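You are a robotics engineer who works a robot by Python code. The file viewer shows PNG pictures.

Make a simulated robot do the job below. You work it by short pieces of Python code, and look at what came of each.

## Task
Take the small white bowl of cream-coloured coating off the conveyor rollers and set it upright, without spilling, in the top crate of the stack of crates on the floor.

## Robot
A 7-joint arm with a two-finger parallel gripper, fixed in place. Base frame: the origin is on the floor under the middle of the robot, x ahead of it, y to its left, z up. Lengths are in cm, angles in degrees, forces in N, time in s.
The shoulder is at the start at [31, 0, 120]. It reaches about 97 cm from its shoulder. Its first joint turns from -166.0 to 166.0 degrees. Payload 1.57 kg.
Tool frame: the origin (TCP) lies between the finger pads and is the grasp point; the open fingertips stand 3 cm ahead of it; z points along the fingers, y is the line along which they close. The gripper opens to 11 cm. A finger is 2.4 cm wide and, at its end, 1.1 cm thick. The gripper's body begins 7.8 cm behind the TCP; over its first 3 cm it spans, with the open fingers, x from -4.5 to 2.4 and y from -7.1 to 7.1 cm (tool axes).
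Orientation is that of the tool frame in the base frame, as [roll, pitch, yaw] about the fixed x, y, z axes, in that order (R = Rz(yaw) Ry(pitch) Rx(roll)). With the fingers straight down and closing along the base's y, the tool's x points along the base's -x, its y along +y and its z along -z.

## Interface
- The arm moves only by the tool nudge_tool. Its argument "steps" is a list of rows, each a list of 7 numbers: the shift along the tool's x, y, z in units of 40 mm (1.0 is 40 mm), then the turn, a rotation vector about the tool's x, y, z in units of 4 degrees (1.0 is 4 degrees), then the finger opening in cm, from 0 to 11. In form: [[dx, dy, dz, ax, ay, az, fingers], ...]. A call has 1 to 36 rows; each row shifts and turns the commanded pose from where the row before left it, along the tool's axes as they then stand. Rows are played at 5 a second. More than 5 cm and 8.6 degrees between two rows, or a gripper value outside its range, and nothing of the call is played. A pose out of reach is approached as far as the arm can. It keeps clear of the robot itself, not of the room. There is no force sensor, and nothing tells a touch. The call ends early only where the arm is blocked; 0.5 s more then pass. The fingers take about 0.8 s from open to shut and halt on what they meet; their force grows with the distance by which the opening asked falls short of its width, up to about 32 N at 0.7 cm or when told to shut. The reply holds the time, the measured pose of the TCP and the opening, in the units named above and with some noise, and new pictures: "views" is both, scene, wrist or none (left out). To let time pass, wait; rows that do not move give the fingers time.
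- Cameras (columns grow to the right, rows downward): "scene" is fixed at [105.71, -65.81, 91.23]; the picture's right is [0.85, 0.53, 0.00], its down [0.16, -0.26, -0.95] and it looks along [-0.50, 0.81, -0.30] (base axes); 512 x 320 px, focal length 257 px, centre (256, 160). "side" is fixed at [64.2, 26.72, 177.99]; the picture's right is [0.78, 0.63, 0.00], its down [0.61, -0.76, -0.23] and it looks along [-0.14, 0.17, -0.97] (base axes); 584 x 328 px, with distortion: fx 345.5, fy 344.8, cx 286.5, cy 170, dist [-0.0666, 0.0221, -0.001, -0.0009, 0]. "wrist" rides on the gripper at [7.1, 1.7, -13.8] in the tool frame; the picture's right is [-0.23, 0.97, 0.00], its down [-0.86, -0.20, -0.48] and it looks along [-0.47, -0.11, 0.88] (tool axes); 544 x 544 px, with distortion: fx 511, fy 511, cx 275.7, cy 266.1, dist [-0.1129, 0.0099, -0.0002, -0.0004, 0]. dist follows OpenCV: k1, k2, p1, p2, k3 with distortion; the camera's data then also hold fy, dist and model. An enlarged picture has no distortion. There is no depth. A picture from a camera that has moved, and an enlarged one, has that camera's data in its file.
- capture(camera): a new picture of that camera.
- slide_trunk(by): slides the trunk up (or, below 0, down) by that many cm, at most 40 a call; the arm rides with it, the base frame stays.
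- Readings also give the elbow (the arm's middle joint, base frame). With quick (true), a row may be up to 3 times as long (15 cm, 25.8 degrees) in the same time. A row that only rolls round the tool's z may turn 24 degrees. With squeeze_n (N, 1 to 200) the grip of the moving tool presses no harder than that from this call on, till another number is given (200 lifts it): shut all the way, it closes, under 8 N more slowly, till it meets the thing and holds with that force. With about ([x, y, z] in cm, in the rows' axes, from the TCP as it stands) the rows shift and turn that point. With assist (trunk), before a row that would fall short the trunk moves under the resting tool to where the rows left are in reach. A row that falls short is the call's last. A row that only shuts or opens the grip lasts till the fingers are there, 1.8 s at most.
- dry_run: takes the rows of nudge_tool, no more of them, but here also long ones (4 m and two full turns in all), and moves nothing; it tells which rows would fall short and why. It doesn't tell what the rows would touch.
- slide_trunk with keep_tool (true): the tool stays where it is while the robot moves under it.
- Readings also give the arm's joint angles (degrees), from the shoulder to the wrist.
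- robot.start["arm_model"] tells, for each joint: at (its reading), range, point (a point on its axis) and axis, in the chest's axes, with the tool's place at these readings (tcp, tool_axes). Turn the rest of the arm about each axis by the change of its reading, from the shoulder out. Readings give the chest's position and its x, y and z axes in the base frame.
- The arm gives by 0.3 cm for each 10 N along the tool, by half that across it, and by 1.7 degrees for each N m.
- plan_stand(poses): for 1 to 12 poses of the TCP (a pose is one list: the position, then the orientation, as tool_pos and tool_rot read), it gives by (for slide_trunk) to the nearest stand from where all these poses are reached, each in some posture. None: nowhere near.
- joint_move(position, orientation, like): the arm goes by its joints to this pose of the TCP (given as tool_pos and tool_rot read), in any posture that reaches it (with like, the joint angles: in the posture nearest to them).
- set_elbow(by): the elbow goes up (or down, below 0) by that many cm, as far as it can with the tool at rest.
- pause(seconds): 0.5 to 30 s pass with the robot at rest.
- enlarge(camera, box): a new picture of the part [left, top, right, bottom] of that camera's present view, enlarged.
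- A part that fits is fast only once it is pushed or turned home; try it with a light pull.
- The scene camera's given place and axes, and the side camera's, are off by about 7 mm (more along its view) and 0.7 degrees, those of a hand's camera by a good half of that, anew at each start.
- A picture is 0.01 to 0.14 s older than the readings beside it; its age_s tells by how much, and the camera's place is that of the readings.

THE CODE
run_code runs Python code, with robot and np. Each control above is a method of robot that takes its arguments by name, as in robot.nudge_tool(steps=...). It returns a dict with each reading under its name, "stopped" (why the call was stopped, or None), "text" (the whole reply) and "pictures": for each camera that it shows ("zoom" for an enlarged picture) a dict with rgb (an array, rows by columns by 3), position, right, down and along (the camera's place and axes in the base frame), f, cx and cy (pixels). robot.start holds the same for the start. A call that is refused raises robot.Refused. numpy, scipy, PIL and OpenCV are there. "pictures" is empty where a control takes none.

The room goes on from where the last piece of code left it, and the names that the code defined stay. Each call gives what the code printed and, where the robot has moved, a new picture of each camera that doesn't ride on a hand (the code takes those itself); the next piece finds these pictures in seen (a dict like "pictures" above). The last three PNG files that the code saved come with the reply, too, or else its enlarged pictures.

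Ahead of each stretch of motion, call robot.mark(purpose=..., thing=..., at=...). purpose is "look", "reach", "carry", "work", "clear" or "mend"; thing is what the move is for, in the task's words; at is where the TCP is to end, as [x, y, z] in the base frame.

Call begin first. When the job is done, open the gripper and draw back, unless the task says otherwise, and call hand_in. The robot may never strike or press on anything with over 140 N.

Request:
begin()

```text
The code runs in /workdir/runs/start0.
t: 0.0
tool_pos: [35.31, 59.79, 109.85]
tool_rot: [180.0, 0.0, 179.9]
width: 10.99
joint angles: [-122.4, 108.4, 92.4, 75.9, 71.6, 92.2, -133.4]
elbow: [14.82, 32.53, 132.01]
trunk travel left (down, up): [-37.5, 23.5]
chest position: [31.03, 0.05, 119.95]
chest axes: [[1.0, 0.0, -0.0001], [0.0, 1.0, -0.0014], [0.0001, 0.0014, 1.0]]
at 0 s; pictures: scene, side
```

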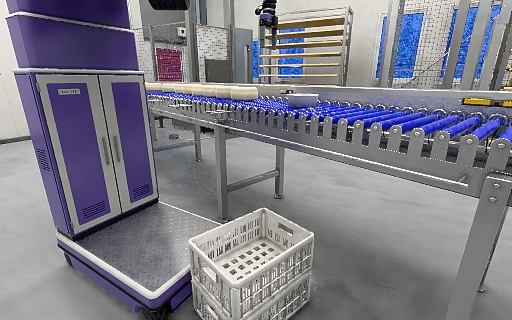

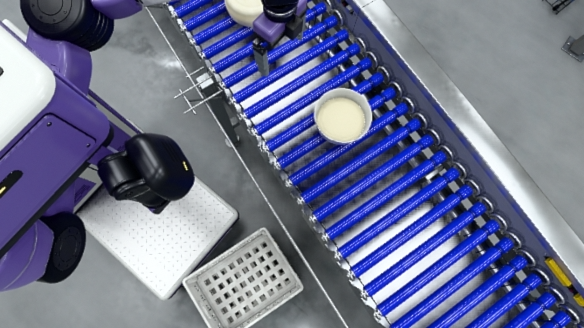

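```python
import numpy as np, cv2
from PIL import Image
print(robot.start.keys())
print(robot.start['arm_model'])
for k,v in robot.start['pictures'].items():
    print(k,{a:b for a,b in v.items() if a!='rgb'})
w=robot.capture(camera='wrist')
print(w['text'])
print({a:b for a,b in w['pictures']['wrist'].items() if a!='rgb'})
Image.fromarray(w['pictures']['wrist']['rgb']).save('w0.png')
for k in ['scene','side']:
    im=Image.fromarray(robot.start['pictures'][k]['rgb'])
    im.resize((im.width*3,im.height*3),Image.LANCZOS).save(k+'0.png')
```

```text
dict_keys(['stopped', 'text', 't', 'tool_pos', 'tool_rot', 'width', 'joint angles', 'elbow', 'trunk travel left (down, up)', 'chest position', 'chest axes', 'pictures', 'arm_model'])
{'at': [-122.39, 108.41, 92.44, 75.87, 71.6, 92.15, -133.45], 'range': [[-164.0, 164.0], [-84.0, 124.0], [-147.0, 147.0], [2.0, 147.0], [-164.0, 164.0], [-115.0, 115.0], [-172.0, 172.0]], 'point': [[-0.02, -0.18, 10.08], [-0.02, -0.16, 0.08], [-5.84, 9.0, 3.71], [-16.24, 32.47, 12.02], [-11.45, 42.77, 13.65], [4.36, 59.47, 14.55], [4.36, 59.48, 7.55]], 'axis': [[0.0001, 0.0014, -1.0], [0.8444, 0.5357, 0.0009], [-0.5083, 0.8008, 0.3168], [-0.2048, 0.245, -0.9477], [0.6871, 0.7255, 0.0391], [-0.7261, 0.6876, 0.0015], [-0.0001, 0.0022, -1.0]], 'slides': [False, False, False, False, False, False, False], 'tcp': [4.36, 59.52, -9.75], 'tool_axes': [[-1.0, -0.0002, 0.0001], [-0.0002, 1.0, 0.0022], [-0.0001, 0.0022, -1.0]]}
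scene {'position': array([105.71, -65.81,  91.23]), 'right': array([0.849 , 0.5285, 0.    ]), 'down': array([ 0.1597, -0.2566, -0.9532]), 'along': array([-0.5037,  0.8092, -0.3023]), 'f': 257.2, 'cx': 256.0, 'cy': 160.0, 'age_s': 0.028}
wrist {'position': array([ 28.34,  61.49, 123.88]), 'right': array([ 0.2282,  0.9736, -0.0017]), 'down': array([ 0.8547, -0.1995,  0.4792]), 'along': array([ 0.4662, -0.1108, -0.8777]), 'f': 511.0, 'cx': 275.7, 'cy': 266.1, 'fy': 511.0, 'dist': array([-0.1129,  0.0099, -0.0002, -0.0004,  0.    ]), 'model': 'radial', 'age_s': 0.032}
side {'position': array([ 64.2 ,  26.72, 177.99]), 'right': array([0.7765, 0.6301, 0.    ]), 'down': array([ 0.6139, -0.7566, -0.2253]), 'along': array([-0.1419,  0.1749, -0.9743]), 'f': 345.5, 'cx': 286.5, 'cy': 170.0, 'fy': 344.8, 'dist': array([-0.0666,  0.0221, -0.001 , -0.0009,  0.    ]), 'model': 'radial', 'age_s': 0.029}
taken
{'position': array([ 28.34,  61.49, 123.88]), 'right': array([ 0.2282,  0.9736, -0.0017]), 'down': array([ 0.8547, -0.1995,  0.4792]), 'along': array([ 0.4662, -0.1108, -0.8777]), 'f': 511.0, 'cx': 275.7, 'cy': 266.1, 'fy': 511.0, 'dist': array([-0.1129,  0.0099, -0.0002, -0.0004,  0.    ]), 'model': 'radial', 'age_s': 0.032}
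at 0 s; pictures: w0.png, scene0.png, side0.png
```

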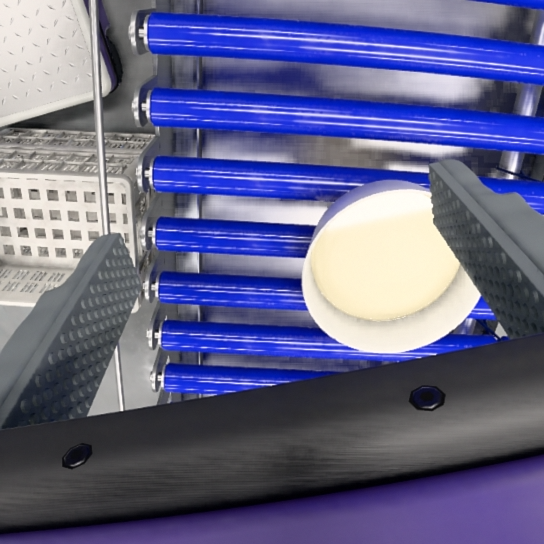

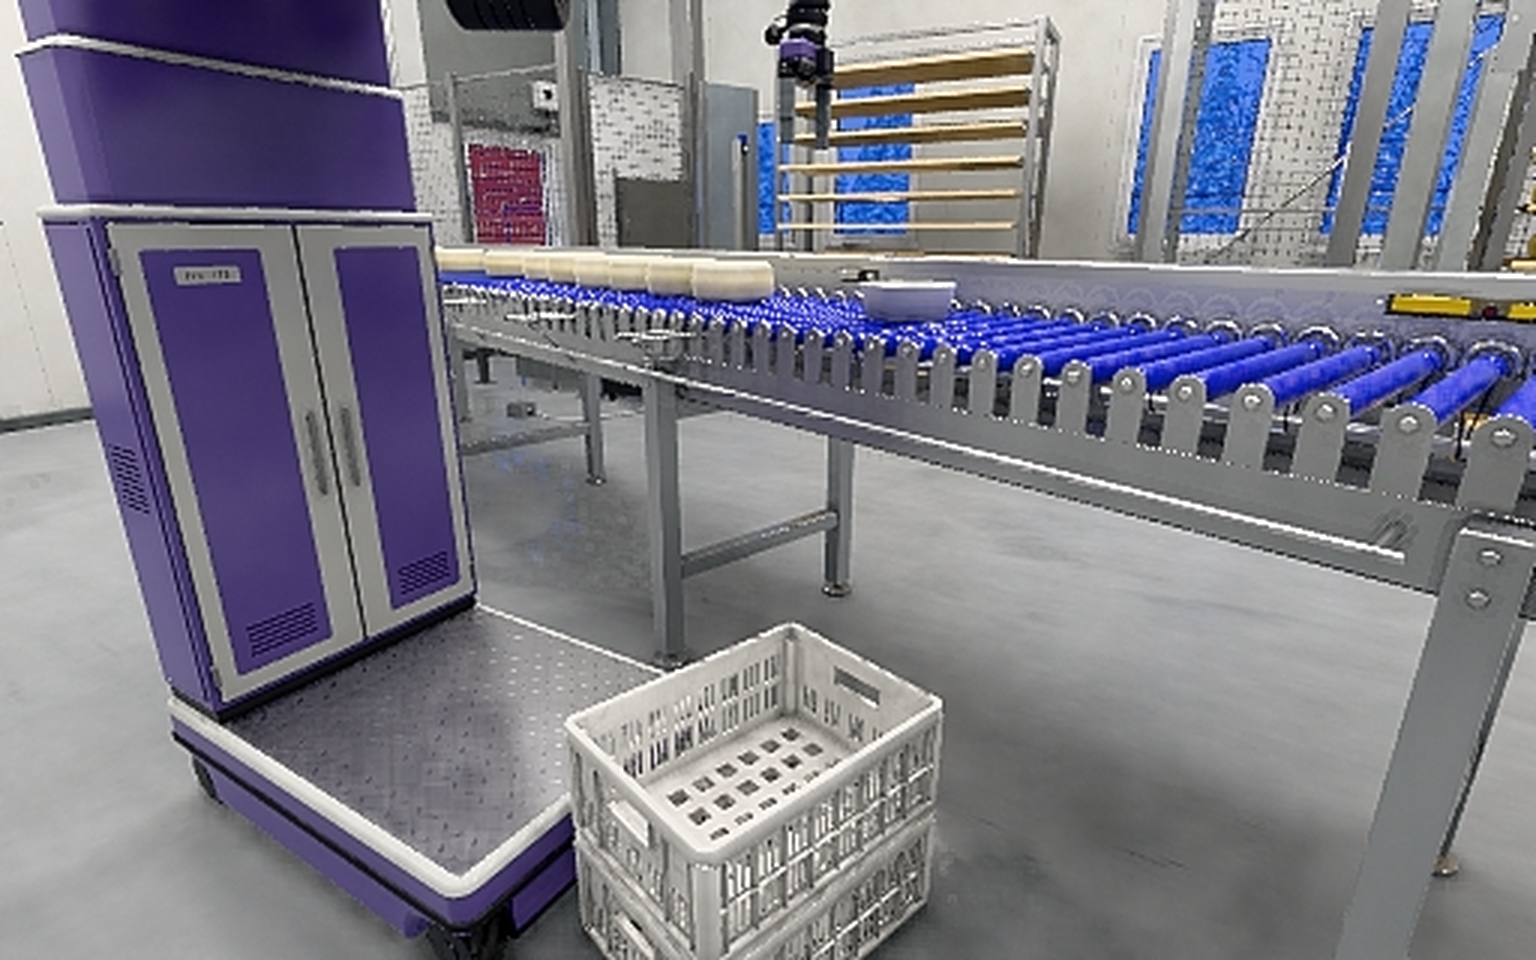

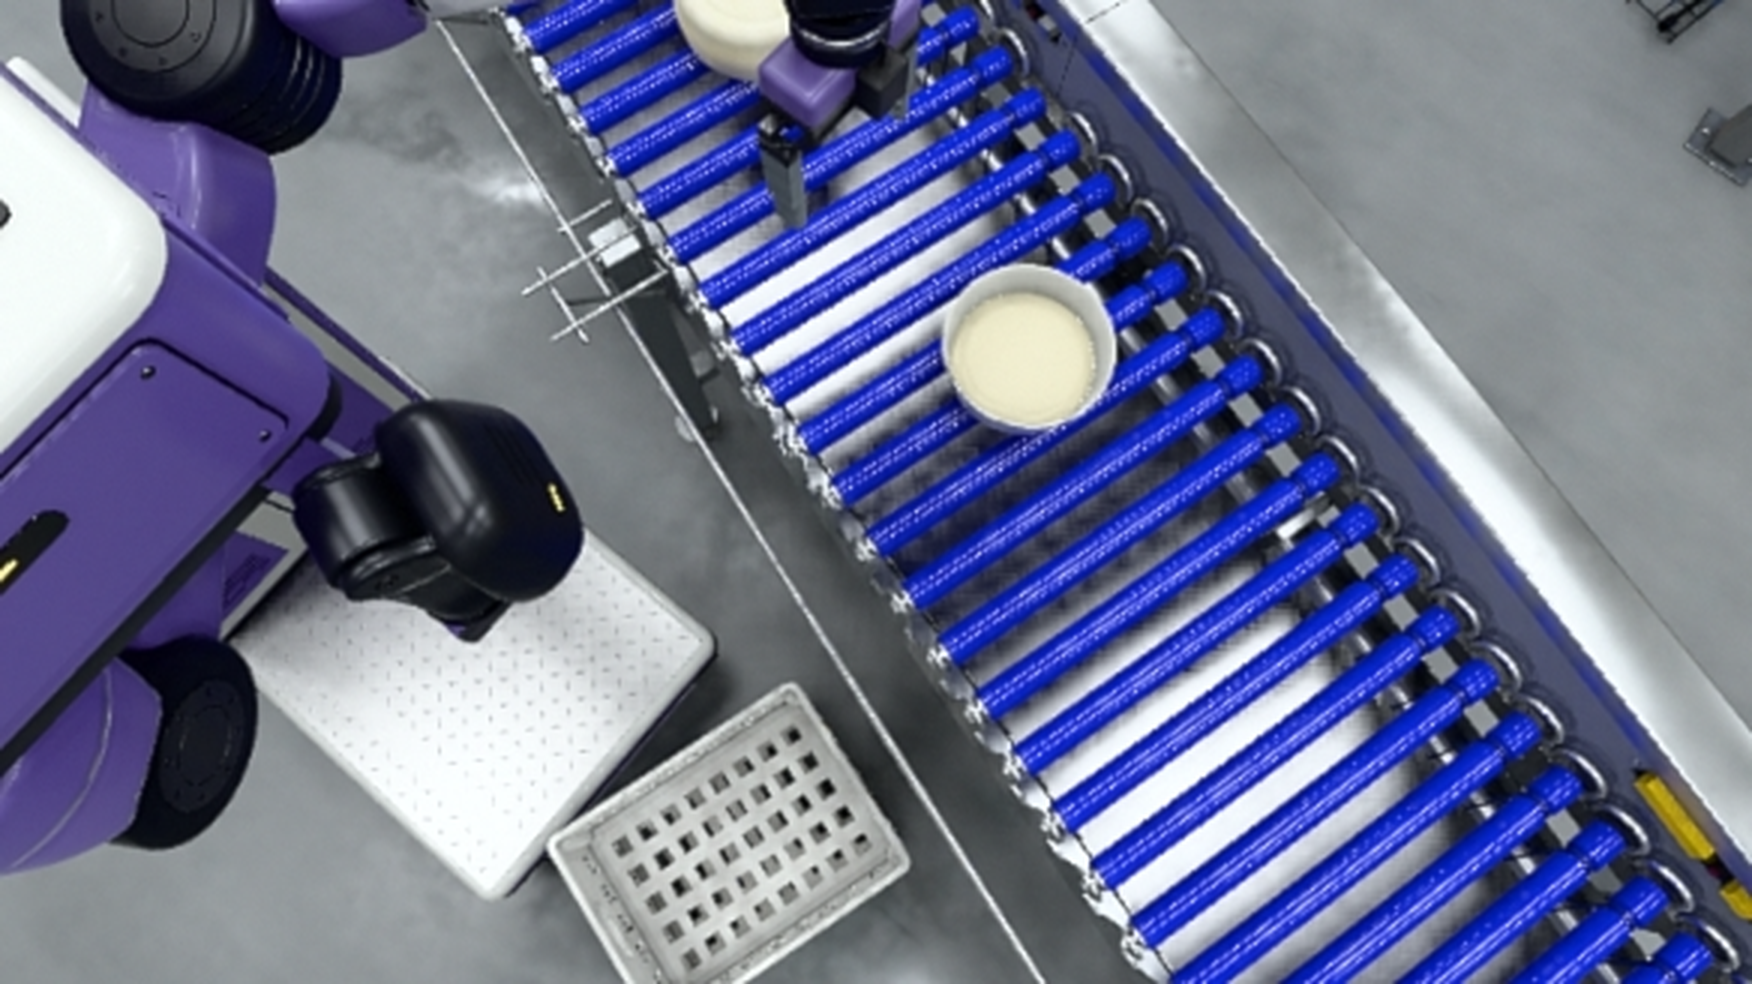

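```python
Z={}
def zoom(name,cam,box):
    r=robot.enlarge(camera=cam,box=box)
    p=r['pictures']['zoom']
    Z[name]=p
    Image.fromarray(p['rgb']).save(name+'.png')
    print(name,p['rgb'].shape,{a:b for a,b in p.items() if a!='rgb'})
    return p
zoom('sc_bowl','scene',[270,75,335,120])
zoom('si_bowl','side',[300,72,388,160])
zoom('wr_bowl','wrist',[280,150,510,380])
```

```text
sc_bowl (320, 512, 3) {'position': array([105.71, -65.81,  91.23]), 'right': array([0.849 , 0.5285, 0.    ]), 'down': array([ 0.1597, -0.2566, -0.9532]), 'along': array([-0.5037,  0.8092, -0.3023]), 'f': 1828.7, 'cx': -74.7, 'cy': 604.4, 'age_s': 0.028}
si_bowl (327, 584, 3) {'position': array([ 64.2 ,  26.72, 177.99]), 'right': array([0.7765, 0.6301, 0.    ]), 'down': array([ 0.6139, -0.7566, -0.2253]), 'along': array([-0.1419,  0.1749, -0.9743]), 'f': 1268.0, 'cx': 78.8, 'cy': 363.9, 'age_s': 0.029}
wr_bowl (544, 544, 3) {'position': array([ 28.34,  61.49, 123.88]), 'right': array([ 0.2282,  0.9736, -0.0017]), 'down': array([ 0.8547, -0.1995,  0.4792]), 'along': array([ 0.4662, -0.1108, -0.8777]), 'f': 1170.3, 'cx': -10.0, 'cy': 274.5, 'age_s': 0.032}
at 0 s; pictures: sc_bowl.png, si_bowl.png, wr_bowl.png
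```

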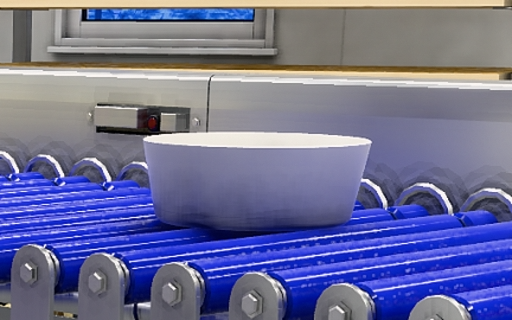

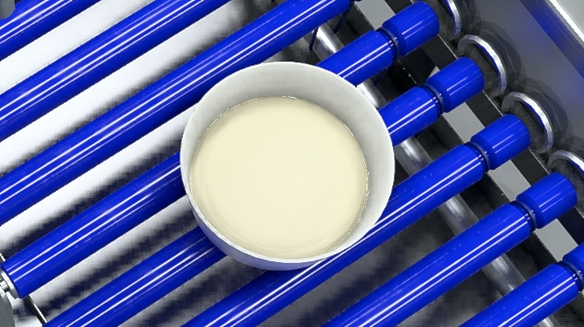

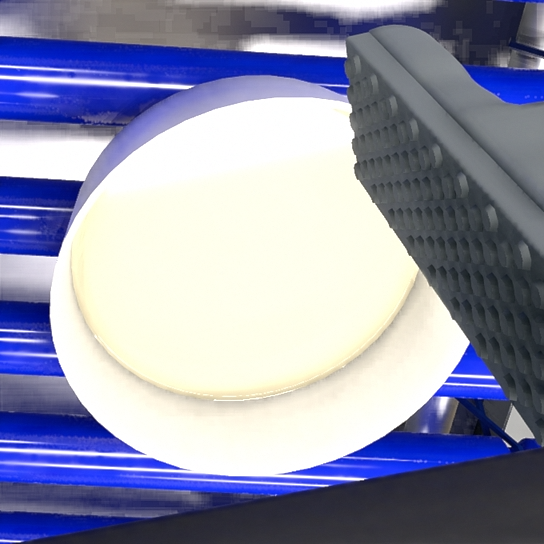

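```python
from scipy.optimize import least_squares
from scipy.spatial.transform import Rotation as Rot
def ray(p,u,v):
    if 'dist' in p and p.get('dist') is not None:
        K=np.array([[p['f'],0,p['cx']],[0,p.get('fy',p['f']),p['cy']],[0,0,1]])
        x,y=cv2.undistortPoints(np.array([[[u,v]]],float),K,np.array(p['dist'],float))[0,0]
    else:
        x=(u-p['cx'])/p['f'];y=(v-p['cy'])/p.get('fy',p['f'])
    d=np.array(p['along'])+x*np.array(p['right'])+y*np.array(p['down'])
    return np.array(p['position'],float),d/np.linalg.norm(d)
def proj(p,P):
    P=np.atleast_2d(P)-p['position']
    x=P@p['right'];y=P@p['down'];z=P@p['along']
    x=x/z;y=y/z
    if 'dist' in p and p.get('dist') is not None:
        k1,k2,p1,p2,k3=p['dist'];r2=x*x+y*y
        c=1+k1*r2+k2*r2**2+k3*r2**3
        x,y=x*c+2*p1*x*y+p2*(r2+2*x*x),y*c+p1*(r2+2*y*y)+2*p2*x*y
    return np.stack([p['f']*x+p['cx'],p.get('fy',p['f'])*y+p['cy']],1)
def atz(p,u,v,z):
    o,d=ray(p,u,v);return o+d*(z-o[2])/d[2]
def tri(*obs):
    A=np.zeros((3,3));b=np.zeros(3);R=[]
    for p,u,v in obs:
        o,d=ray(p,u,v);M=np.eye(3)-np.outer(d,d);A+=M;b+=M@o;R.append((M,o))
    X=np.linalg.solve(A,b)
    return X,[np.linalg.norm(M@(X-o)) for M,o in R]
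def up(name,s=3,box=None):
    im=Image.fromarray(Z[name]['rgb'])
    if box: im=im.crop(box)
    im.resize((im.width*s,im.height*s),Image.BICUBIC).save(name+'_up.png')
up('sc_bowl',3);up('si_bowl',4,(160,45,420,290));up('wr_bowl',2)
print(tri((Z['sc_bowl'],257,140),(Z['si_bowl'],288,162)))
print(tri((Z['wr_bowl'],270,286),(Z['si_bowl'],288,162)))
```

```text
(array([52.62171371, 67.01355284, 83.0069236 ]), [np.float64(0.3140450225672104), np.float64(0.31404502256721145)])
(array([52.94638227, 67.05934565, 83.24788883]), [np.float64(0.02338391218674324), np.float64(0.023383912186743648)])
at 0 s; pictures: sc_bowl_up.png, si_bowl_up.png, wr_bowl_up.png
```

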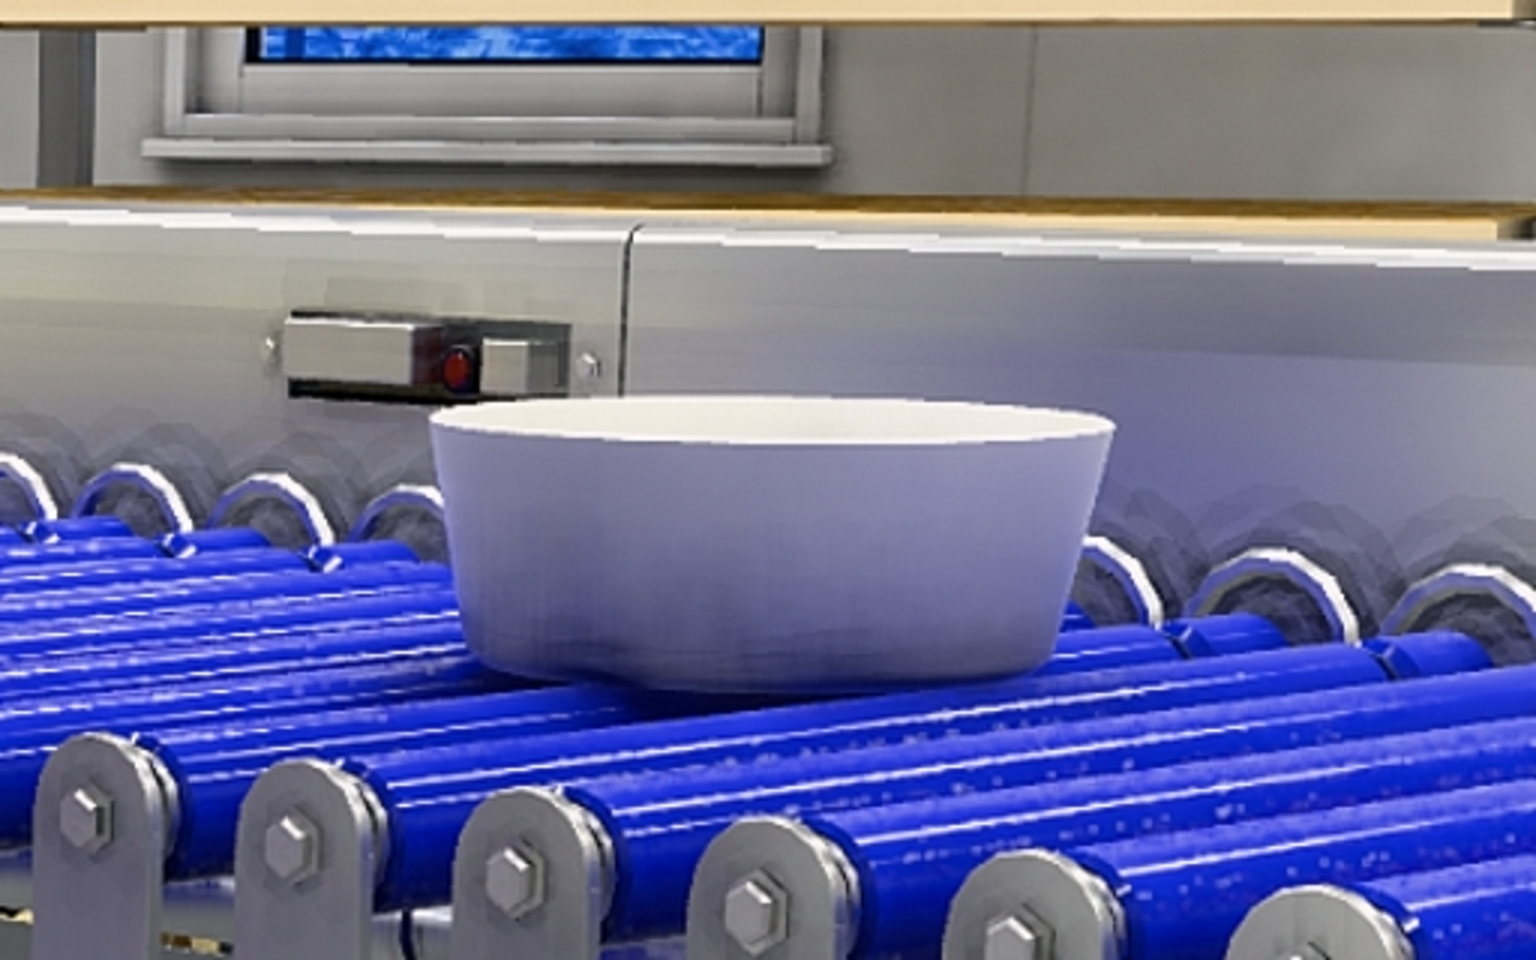

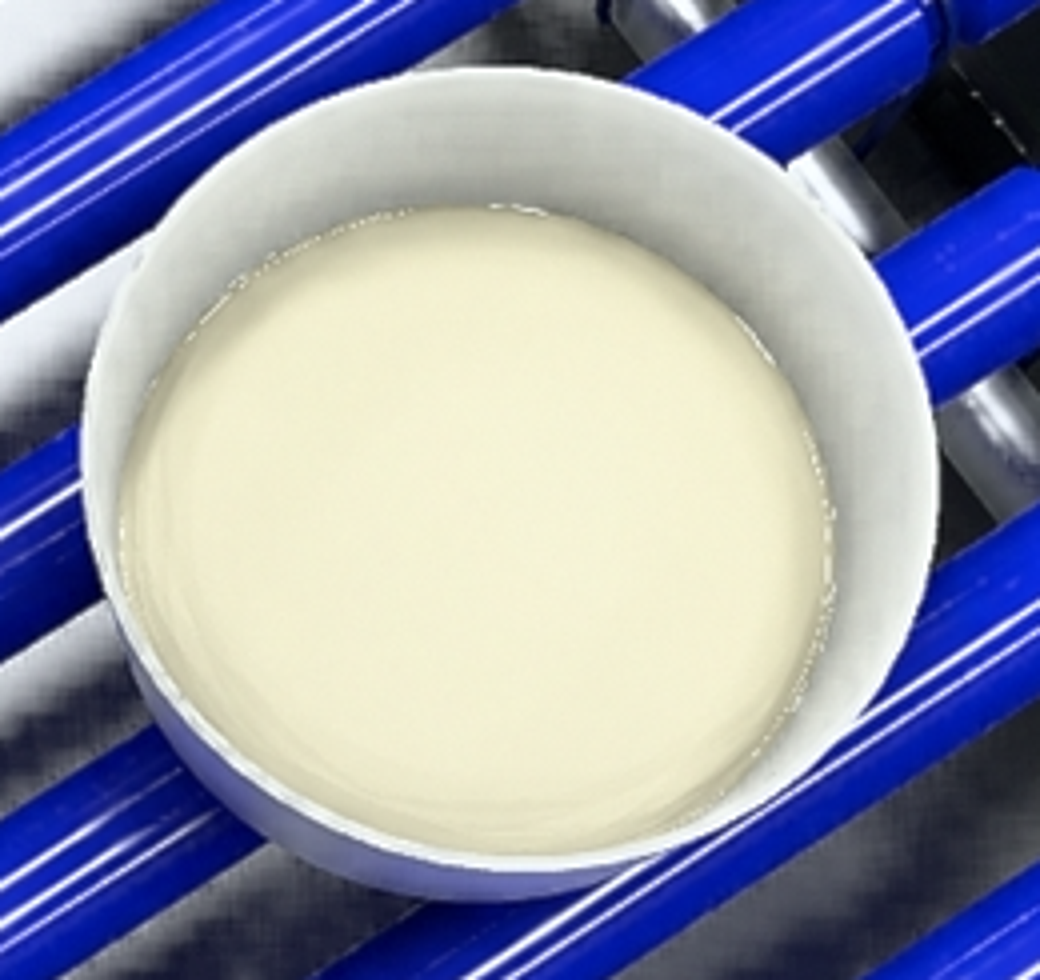

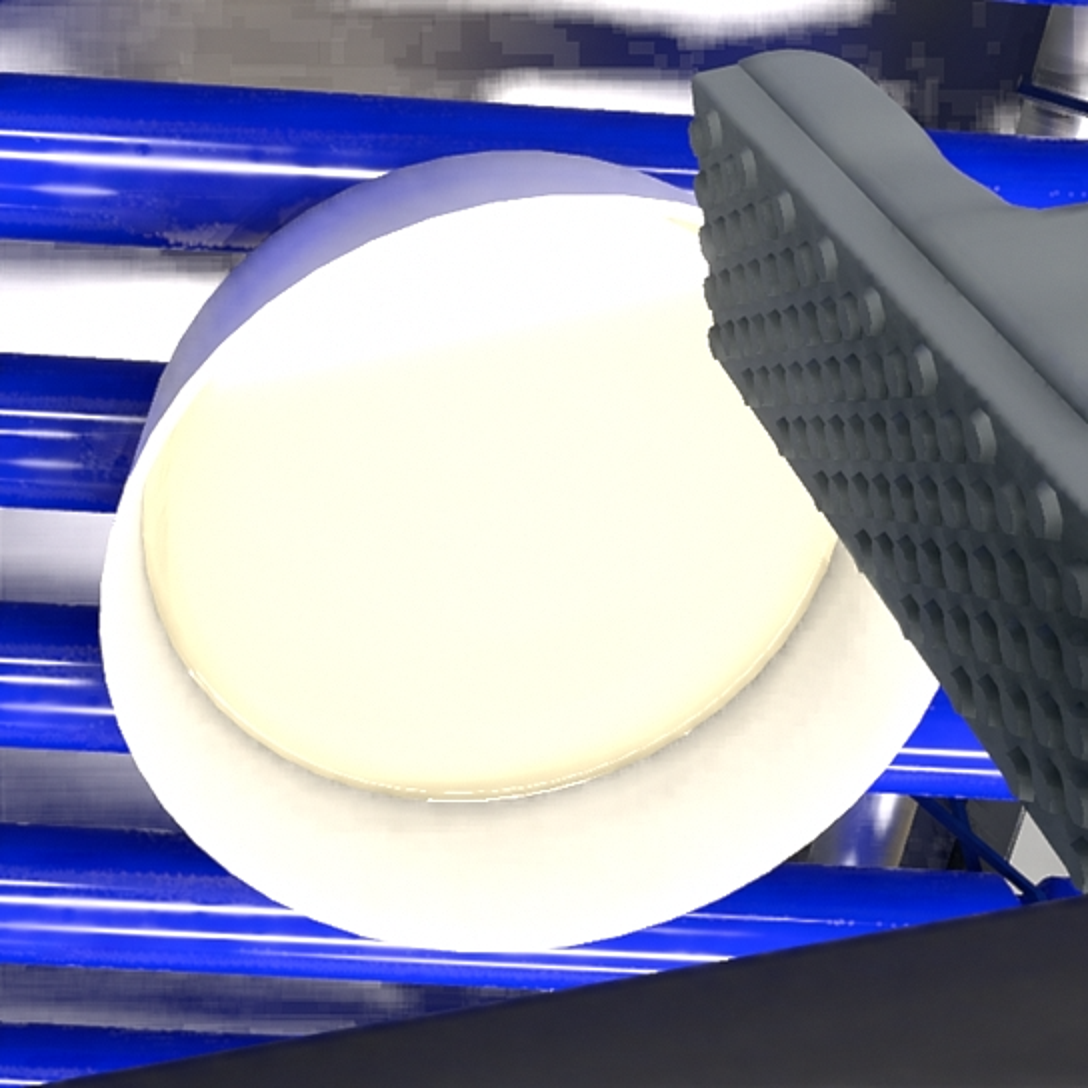

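```python
def circ(c,r,n=720):
    t=np.linspace(0,2*np.pi,n,endpoint=False)
    return np.stack([c[0]+r*np.cos(t),c[1]+r*np.sin(t),np.full(n,c[2])],1)
def cres(p,pts,c,r):
    q=proj(p,circ(c,r,2000))
    return np.array([np.min(np.linalg.norm(q-x,axis=1)) for x in pts])*np.linalg.norm(np.array(c)-p['position'])/p['f']
def pres(p,pts,c,r):
    return np.array([np.linalg.norm(atz(p,u,v,c[2])[:2]-c[:2])-r for u,v in pts])
si_rim=np.array([(490,66),(640,90),(785,168),(875,270),(938,460),(905,645),(820,765),(700,838),(540,870),(400,852),(250,778),(130,640),(82,440),(155,228),(280,122)])/4+[160,45]-0.5+0.125
wr_rim=np.array([(590,194),(690,203),(450,213),(330,266),(200,375),(135,470),(100,620),(130,750),(200,845),(300,912),(500,951),(680,915),(810,843),(900,748),(938,685)])/2-0.25
sc_rim=np.array([(430,416),(1116,427),(770,443),(750,396),(560,436),(980,440),(560,400),(960,403)])/3-1/3
si_liq=np.array([(500,205),(380,215),(250,278),(190,340),(122,530),(740,315),(810,430),(832,560),(800,700),(755,757),(640,240)])/4+[160,45]-0.375
wr_liq=np.array([(143,510),(160,612),(195,678),(280,760),(450,802),(600,778),(690,735),(780,650),(835,545)])/2-.25
f=lambda x:np.r_[pres(Z['si_bowl'],si_rim,x[:3],x[3]),pres(Z['wr_bowl'],wr_rim,x[:3],x[3])]
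s=least_squares(f,[53,67,83,8]);print('rim',s.x,np.round(s.fun,2));rim=s.x
f=lambda x:np.r_[pres(Z['si_bowl'],si_liq,x[:3],x[3]),pres(Z['wr_bowl'],wr_liq,x[:3],x[3])]
s=least_squares(f,[53,67,80,7]);print('liq',s.x,np.round(s.fun,2))
for n,pp in [('si_bowl',si_liq),('wr_bowl',wr_liq)]:
    s=least_squares(lambda x:pres(Z[n],pp,np.array([rim[0],rim[1],x[0]]),x[1]),[80,7]);print(n,s.x,np.round(s.fun,2))
s=least_squares(lambda x:cres(Z['sc_bowl'],sc_rim,np.array([x[0],rim[1],x[1]]),x[2]),[52.6,83,8.5]);print('scene rim',s.x,np.round(s.fun,2)); scr=s.x
for z,r in [(76.5,7.2),(77,7.4),(76.8,7)]:
    q=proj(Z['sc_bowl'],circ([scr[0],rim[1],z],r))*3+1
    print(z,r,q[:,0].min(),q[:,0].max(),q[:,1].max(),q[q[:,0].argmin()],q[q[:,0].argmax()])
zoom('sc_crate','scene',[175,195,335,320])
zoom('si_crate','side',[170,215,320,328])
zoom('wr_crate','wrist',[0,110,220,330])
up('sc_crate',3);up('si_crate',3);up('wr_crate',2)
```

```text
rim [52.96143365 66.66974793 84.44697033  8.42426999] [ 0.   -0.03 -0.02 -0.06 -0.07 -0.    0.08  0.03 -0.    0.01  0.03  0.05
  0.05  0.08  0.02  0.02  0.06  0.01 -0.07 -0.12 -0.06 -0.02 -0.02 -0.02
 -0.01 -0.01  0.01  0.05 -0.    0.  ]
liq [52.93754634 66.60099039 80.74069073  7.23320305] [-0.02 -0.03 -0.04 -0.05  0.08  0.03 -0.07 -0.08  0.05 -0.03  0.07  0.05
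 -0.02 -0.04  0.05 -0.05 -0.02  0.05  0.03  0.05]
si_bowl [80.58703886  7.23635803] [ 0.01  0.    0.01 -0.    0.12  0.03 -0.08 -0.11  0.01 -0.06  0.08]
wr_bowl [80.57082764  7.31844388] [ 0.02 -0.03 -0.03  0.08 -0.03 -0.01  0.04 -0.01 -0.03]
scene rim [52.49217826 83.07219159  8.54489705] [0.01 0.04 0.08 0.09 0.07 0.04 0.05 0.03]
76.5 7.2 473.48044144220995 1053.0749297910866 718.7836241807056 [473.48044144 683.23727026] [1053.07492979  693.43662743]
77 7.4 466.294368579574 1062.701088802764 698.5374430238159 [466.29436858 663.11952713] [1062.7010888   673.26952362]
76.8 7 481.87620724847733 1045.7125749378713 705.1847773482375 [481.87620725 671.3278966 ] [1045.71257494  681.05320681]
sc_crate (320, 512, 3) {'position': array([105.71, -65.81,  91.23]), 'right': array([0.849 , 0.5285, 0.    ]), 'down': array([ 0.1597, -0.2566, -0.9532]), 'along': array([-0.5037,  0.8092, -0.3023]), 'f': 658.3, 'cx': 258.6, 'cy': -89.6, 'age_s': 0.028}
si_crate (327, 584, 3) {'position': array([ 64.2 ,  26.72, 177.99]), 'right': array([0.7765, 0.6301, 0.    ]), 'down': array([ 0.6139, -0.7566, -0.2253]), 'along': array([-0.1419,  0.1749, -0.9743]), 'f': 970.7, 'cx': 410.9, 'cy': -127.0, 'age_s': 0.029}
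wr_crate (544, 544, 3) {'position': array([ 28.34,  61.49, 123.88]), 'right': array([ 0.2282,  0.9736, -0.0017]), 'down': array([ 0.8547, -0.1995,  0.4792]), 'along': array([ 0.4662, -0.1108, -0.8777]), 'f': 1193.9, 'cx': 674.4, 'cy': 385.4, 'age_s': 0.032}
at 0 s; pictures: sc_crate_up.png, si_crate_up.png, wr_crate_up.png
```

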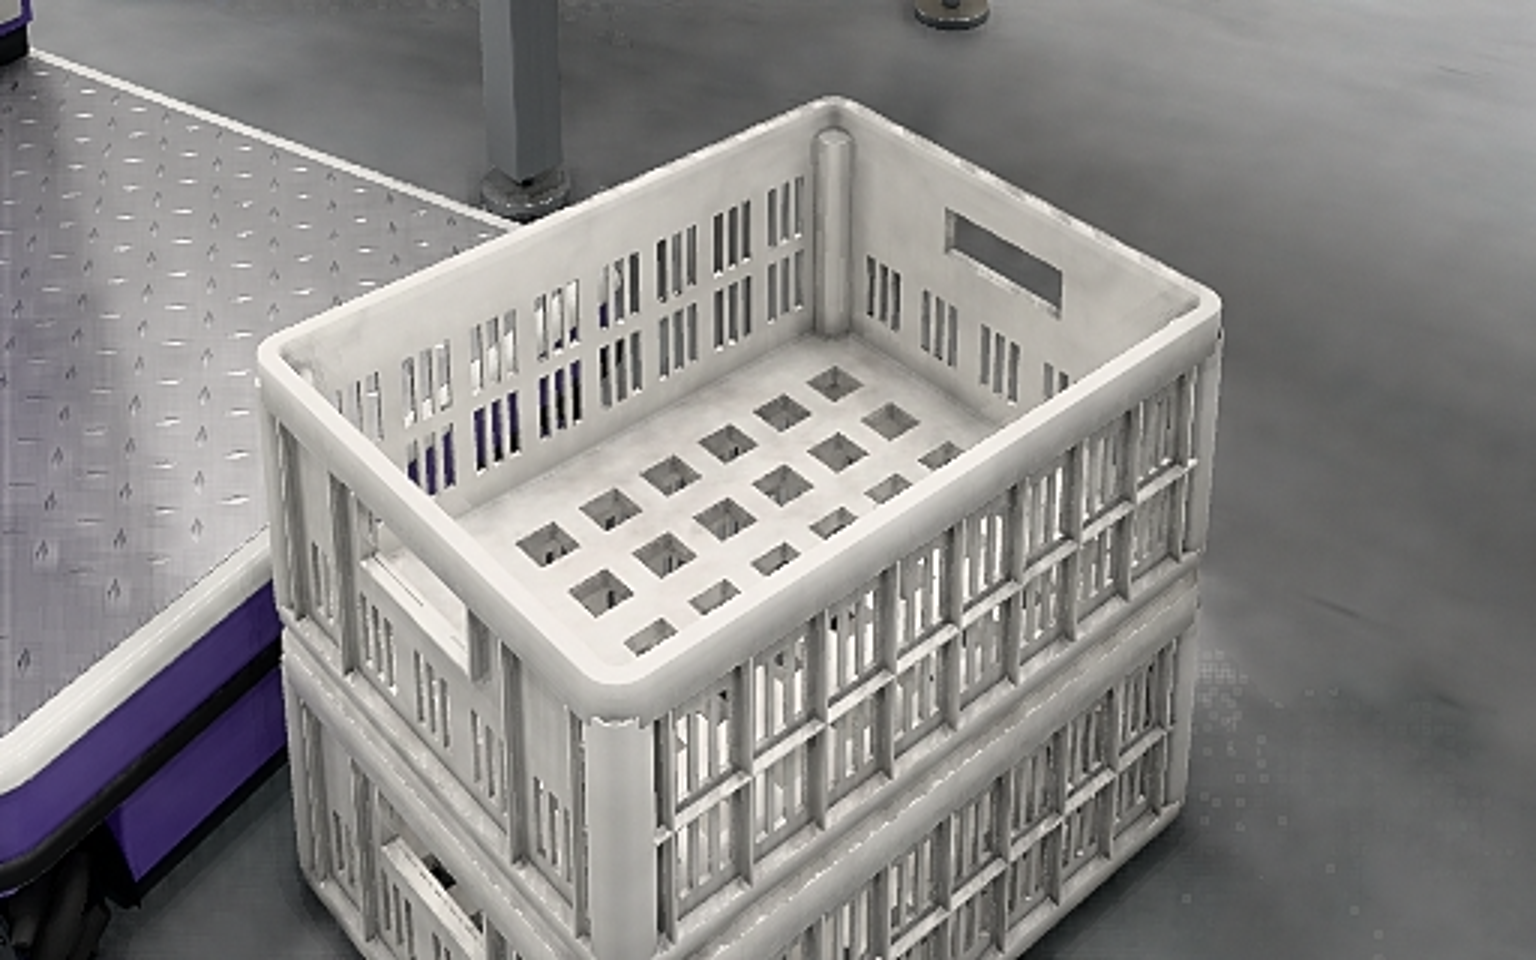

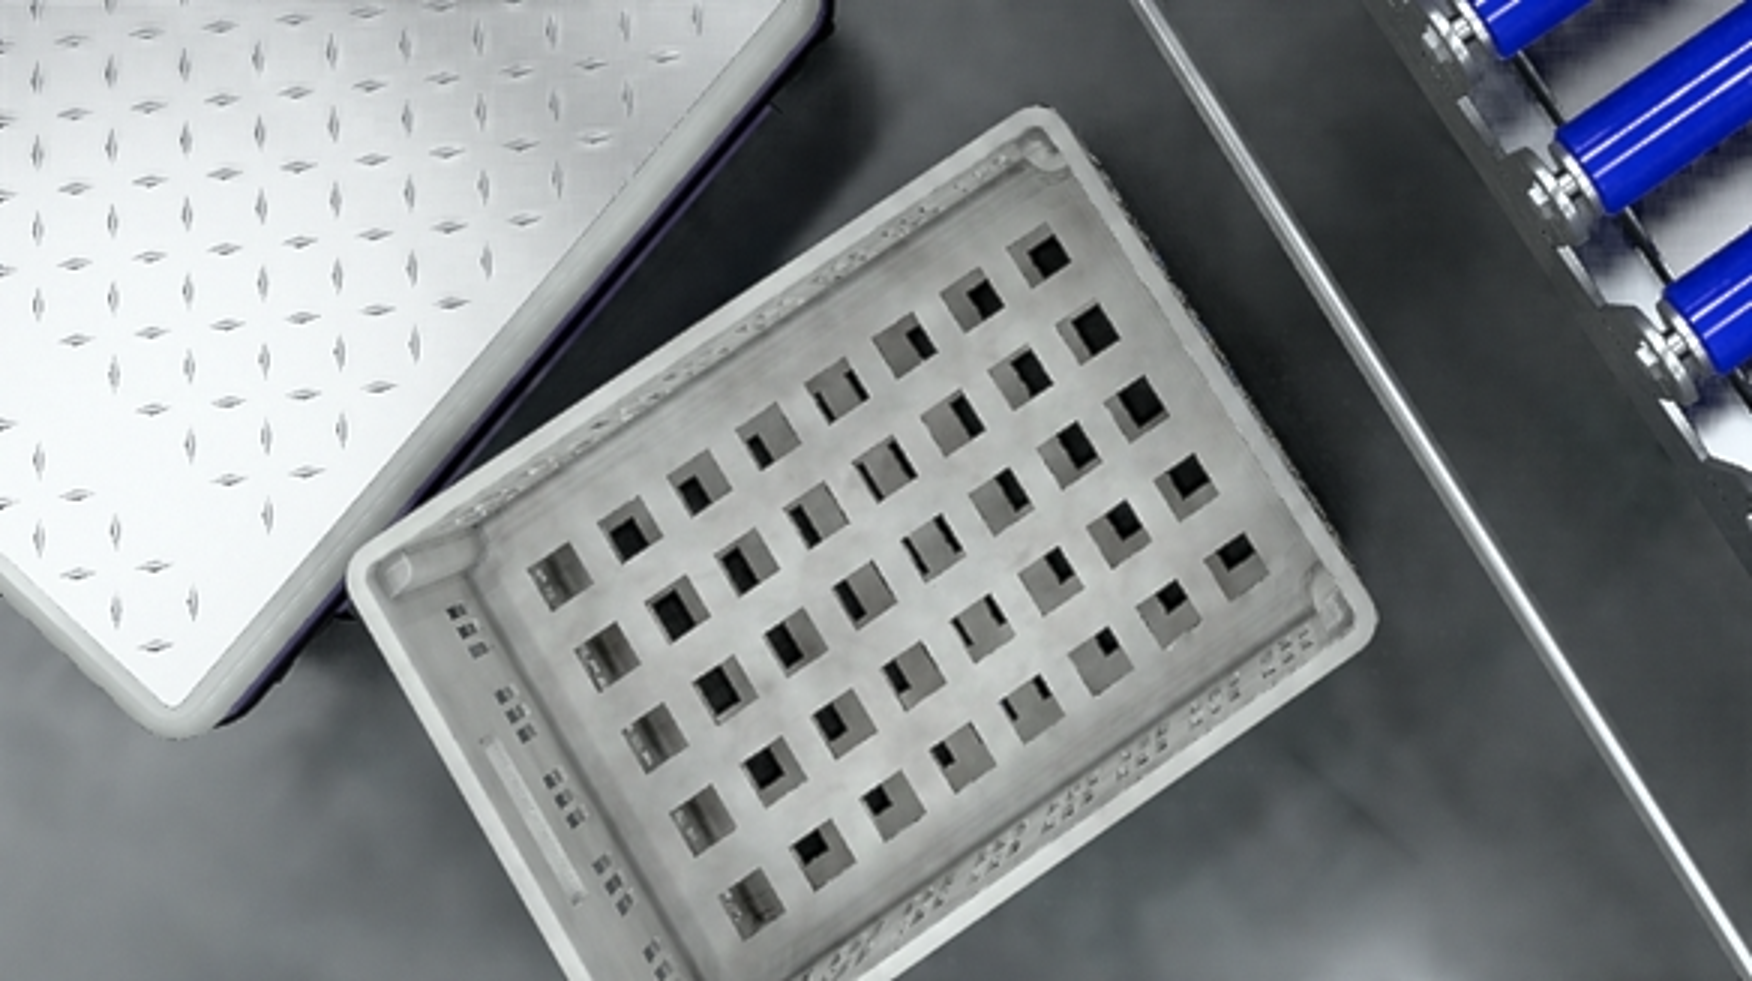

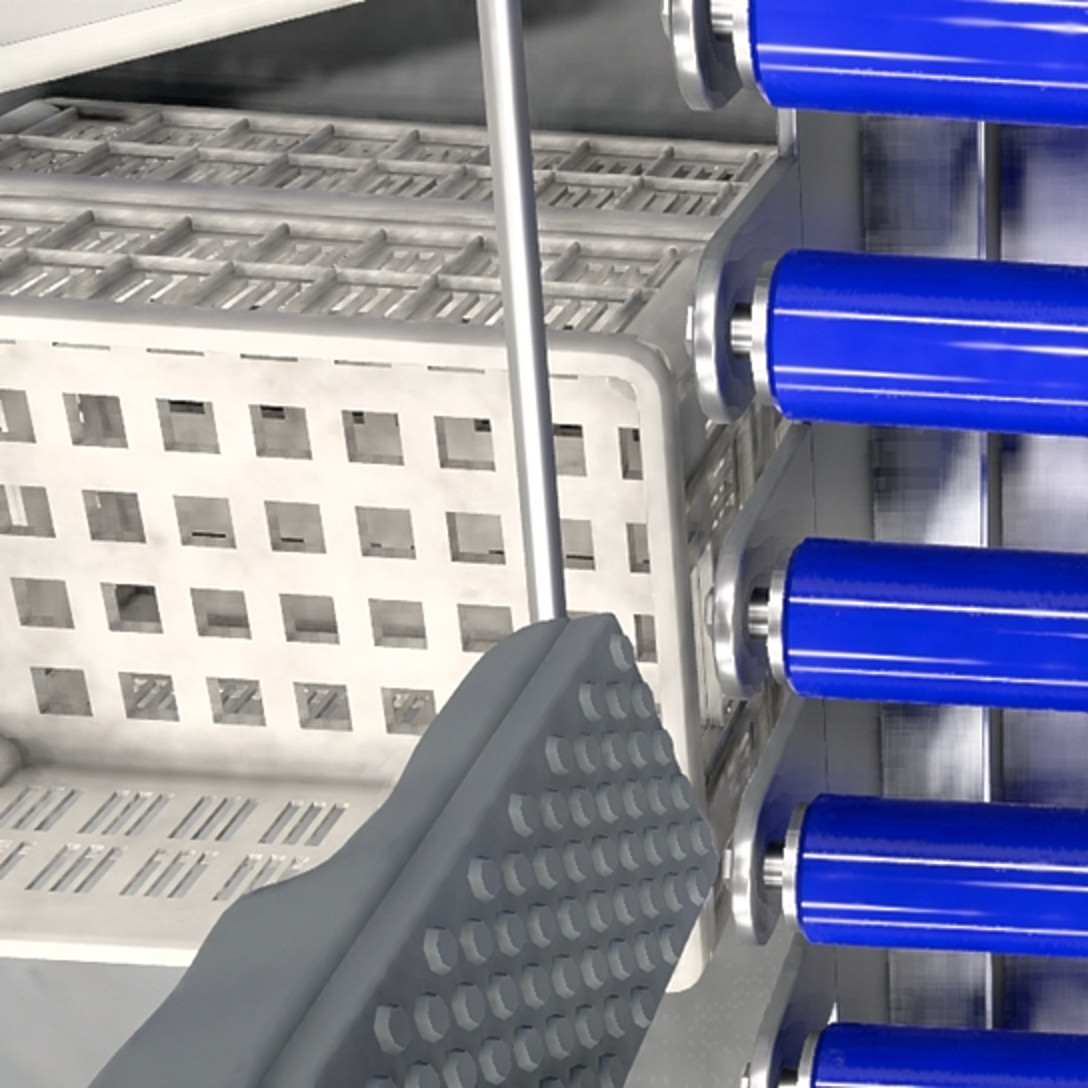

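```python
si_h={}
rows=[[(1038,256),(972,300),(904,345),(836,390),(768,436),(699,482),(630,529),(560,576)],
[(1088,331),(1021,376),(954,422),(885,468),(816,514),(747,561),(677,608),(607,656)],
[(1136,406),(1069,452),(1002,499),(933,546),(863,593),(794,641),(724,689),(654,737)],
[(1186,485),(1118,532),(1050,579),(981,626),(912,674),(842,722),(772,770),(702,820)],
[(1237,564),(1169,612),(1100,660),(1031,707),(961,756),(892,805),(822,854),(751,904)]]
for i,r in enumerate(rows):
    for j,q in enumerate(r): si_h[i,j]=np.array(q)/3-1/3
sc_h={}
for i,r in enumerate([[(834,383),(782,412),(727,442),(670,475),(610,509),(547,544)],[(890,420),(837,451),(782,484),(724,518),(664,554),(600,592)]]):
    for j,q in enumerate(r): sc_h[i,j]=np.array(q)/3-1/3
wr_h={}
for i,r in {1:{2:(465,443),3:(372,437),4:(280,431),5:(188,426),6:(95,420)},2:{2:(475,538),3:(385,532),4:(295,527),5:(205,521),6:(113,516)},3:{3:(397,623),4:(309,618),5:(220,612),6:(131,607),7:(42,602)},4:{4:(322,706),5:(236,701),6:(149,696),7:(62,691)}}.items():
    for j,q in r.items(): wr_h[i,j]=np.array(q)/2-.25
for k in [(1,2),(1,3),(1,5)]:
    print(k,tri((Z['si_crate'],*si_h[k]),(Z['sc_crate'],*sc_h[k])),tri((Z['wr_crate'],*wr_h[k]),(Z['sc_crate'],*sc_h[k])),tri((Z['wr_crate'],*wr_h[k]),(Z['si_crate'],*si_h[k])))
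zoom('sc_grip','scene',[240,0,310,56])
zoom('si_grip','side',[235,0,325,85])
up('sc_grip',3);up('si_grip',3)
```

```text
(1, 2) (array([57.10946374, 12.34740639, 18.21992329]), [np.float64(0.24734169881827264), np.float64(0.24734169881827284)]) (array([57.73704273, 11.9427276 , 18.72089777]), [np.float64(0.07509295034550025), np.float64(0.07509295034551254)]) (array([57.17063144, 12.5805082 , 20.34511378]), [np.float64(0.2402637197890594), np.float64(0.24026371978906688)])
(1, 3) (array([55.84634579,  8.30041354, 18.22593602]), [np.float64(0.30473031974326603), np.float64(0.30473031974327747)]) (array([56.51073516,  7.88277346, 18.75822876]), [np.float64(0.01851255323593767), np.float64(0.018512553235952273)]) (array([55.89353515,  8.56791957, 20.42271886]), [np.float64(0.2525614498260497), np.float64(0.2525614498260537)])
(1, 5) (array([53.36504934,  0.24643471, 18.18419551]), [np.float64(0.41013601461230453), np.float64(0.41013601461230165)]) (array([54.1206026 , -0.16943839, 18.78187089]), [np.float64(0.06560496920084125), np.float64(0.06560496920083567)]) (array([53.41665418,  0.6037465 , 20.51582923]), [np.float64(0.30062844663524385), np.float64(0.30062844663523774)])
sc_grip (320, 512, 3) {'position': array([105.71, -65.81,  91.23]), 'right': array([0.849 , 0.5285, 0.    ]), 'down': array([ 0.1597, -0.2566, -0.9532]), 'along': array([-0.5037,  0.8092, -0.3023]), 'f': 1469.5, 'cx': 147.4, 'cy': 914.3, 'age_s': 0.028}
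si_grip (327, 584, 3) {'position': array([ 64.2 ,  26.72, 177.99]), 'right': array([0.7765, 0.6301, 0.    ]), 'down': array([ 0.6139, -0.7566, -0.2253]), 'along': array([-0.1419,  0.1749, -0.9743]), 'f': 1292.3, 'cx': 316.2, 'cy': 646.6, 'age_s': 0.029}
at 0 s; pictures: si_grip.png, sc_grip_up.png, si_grip_up.png
```

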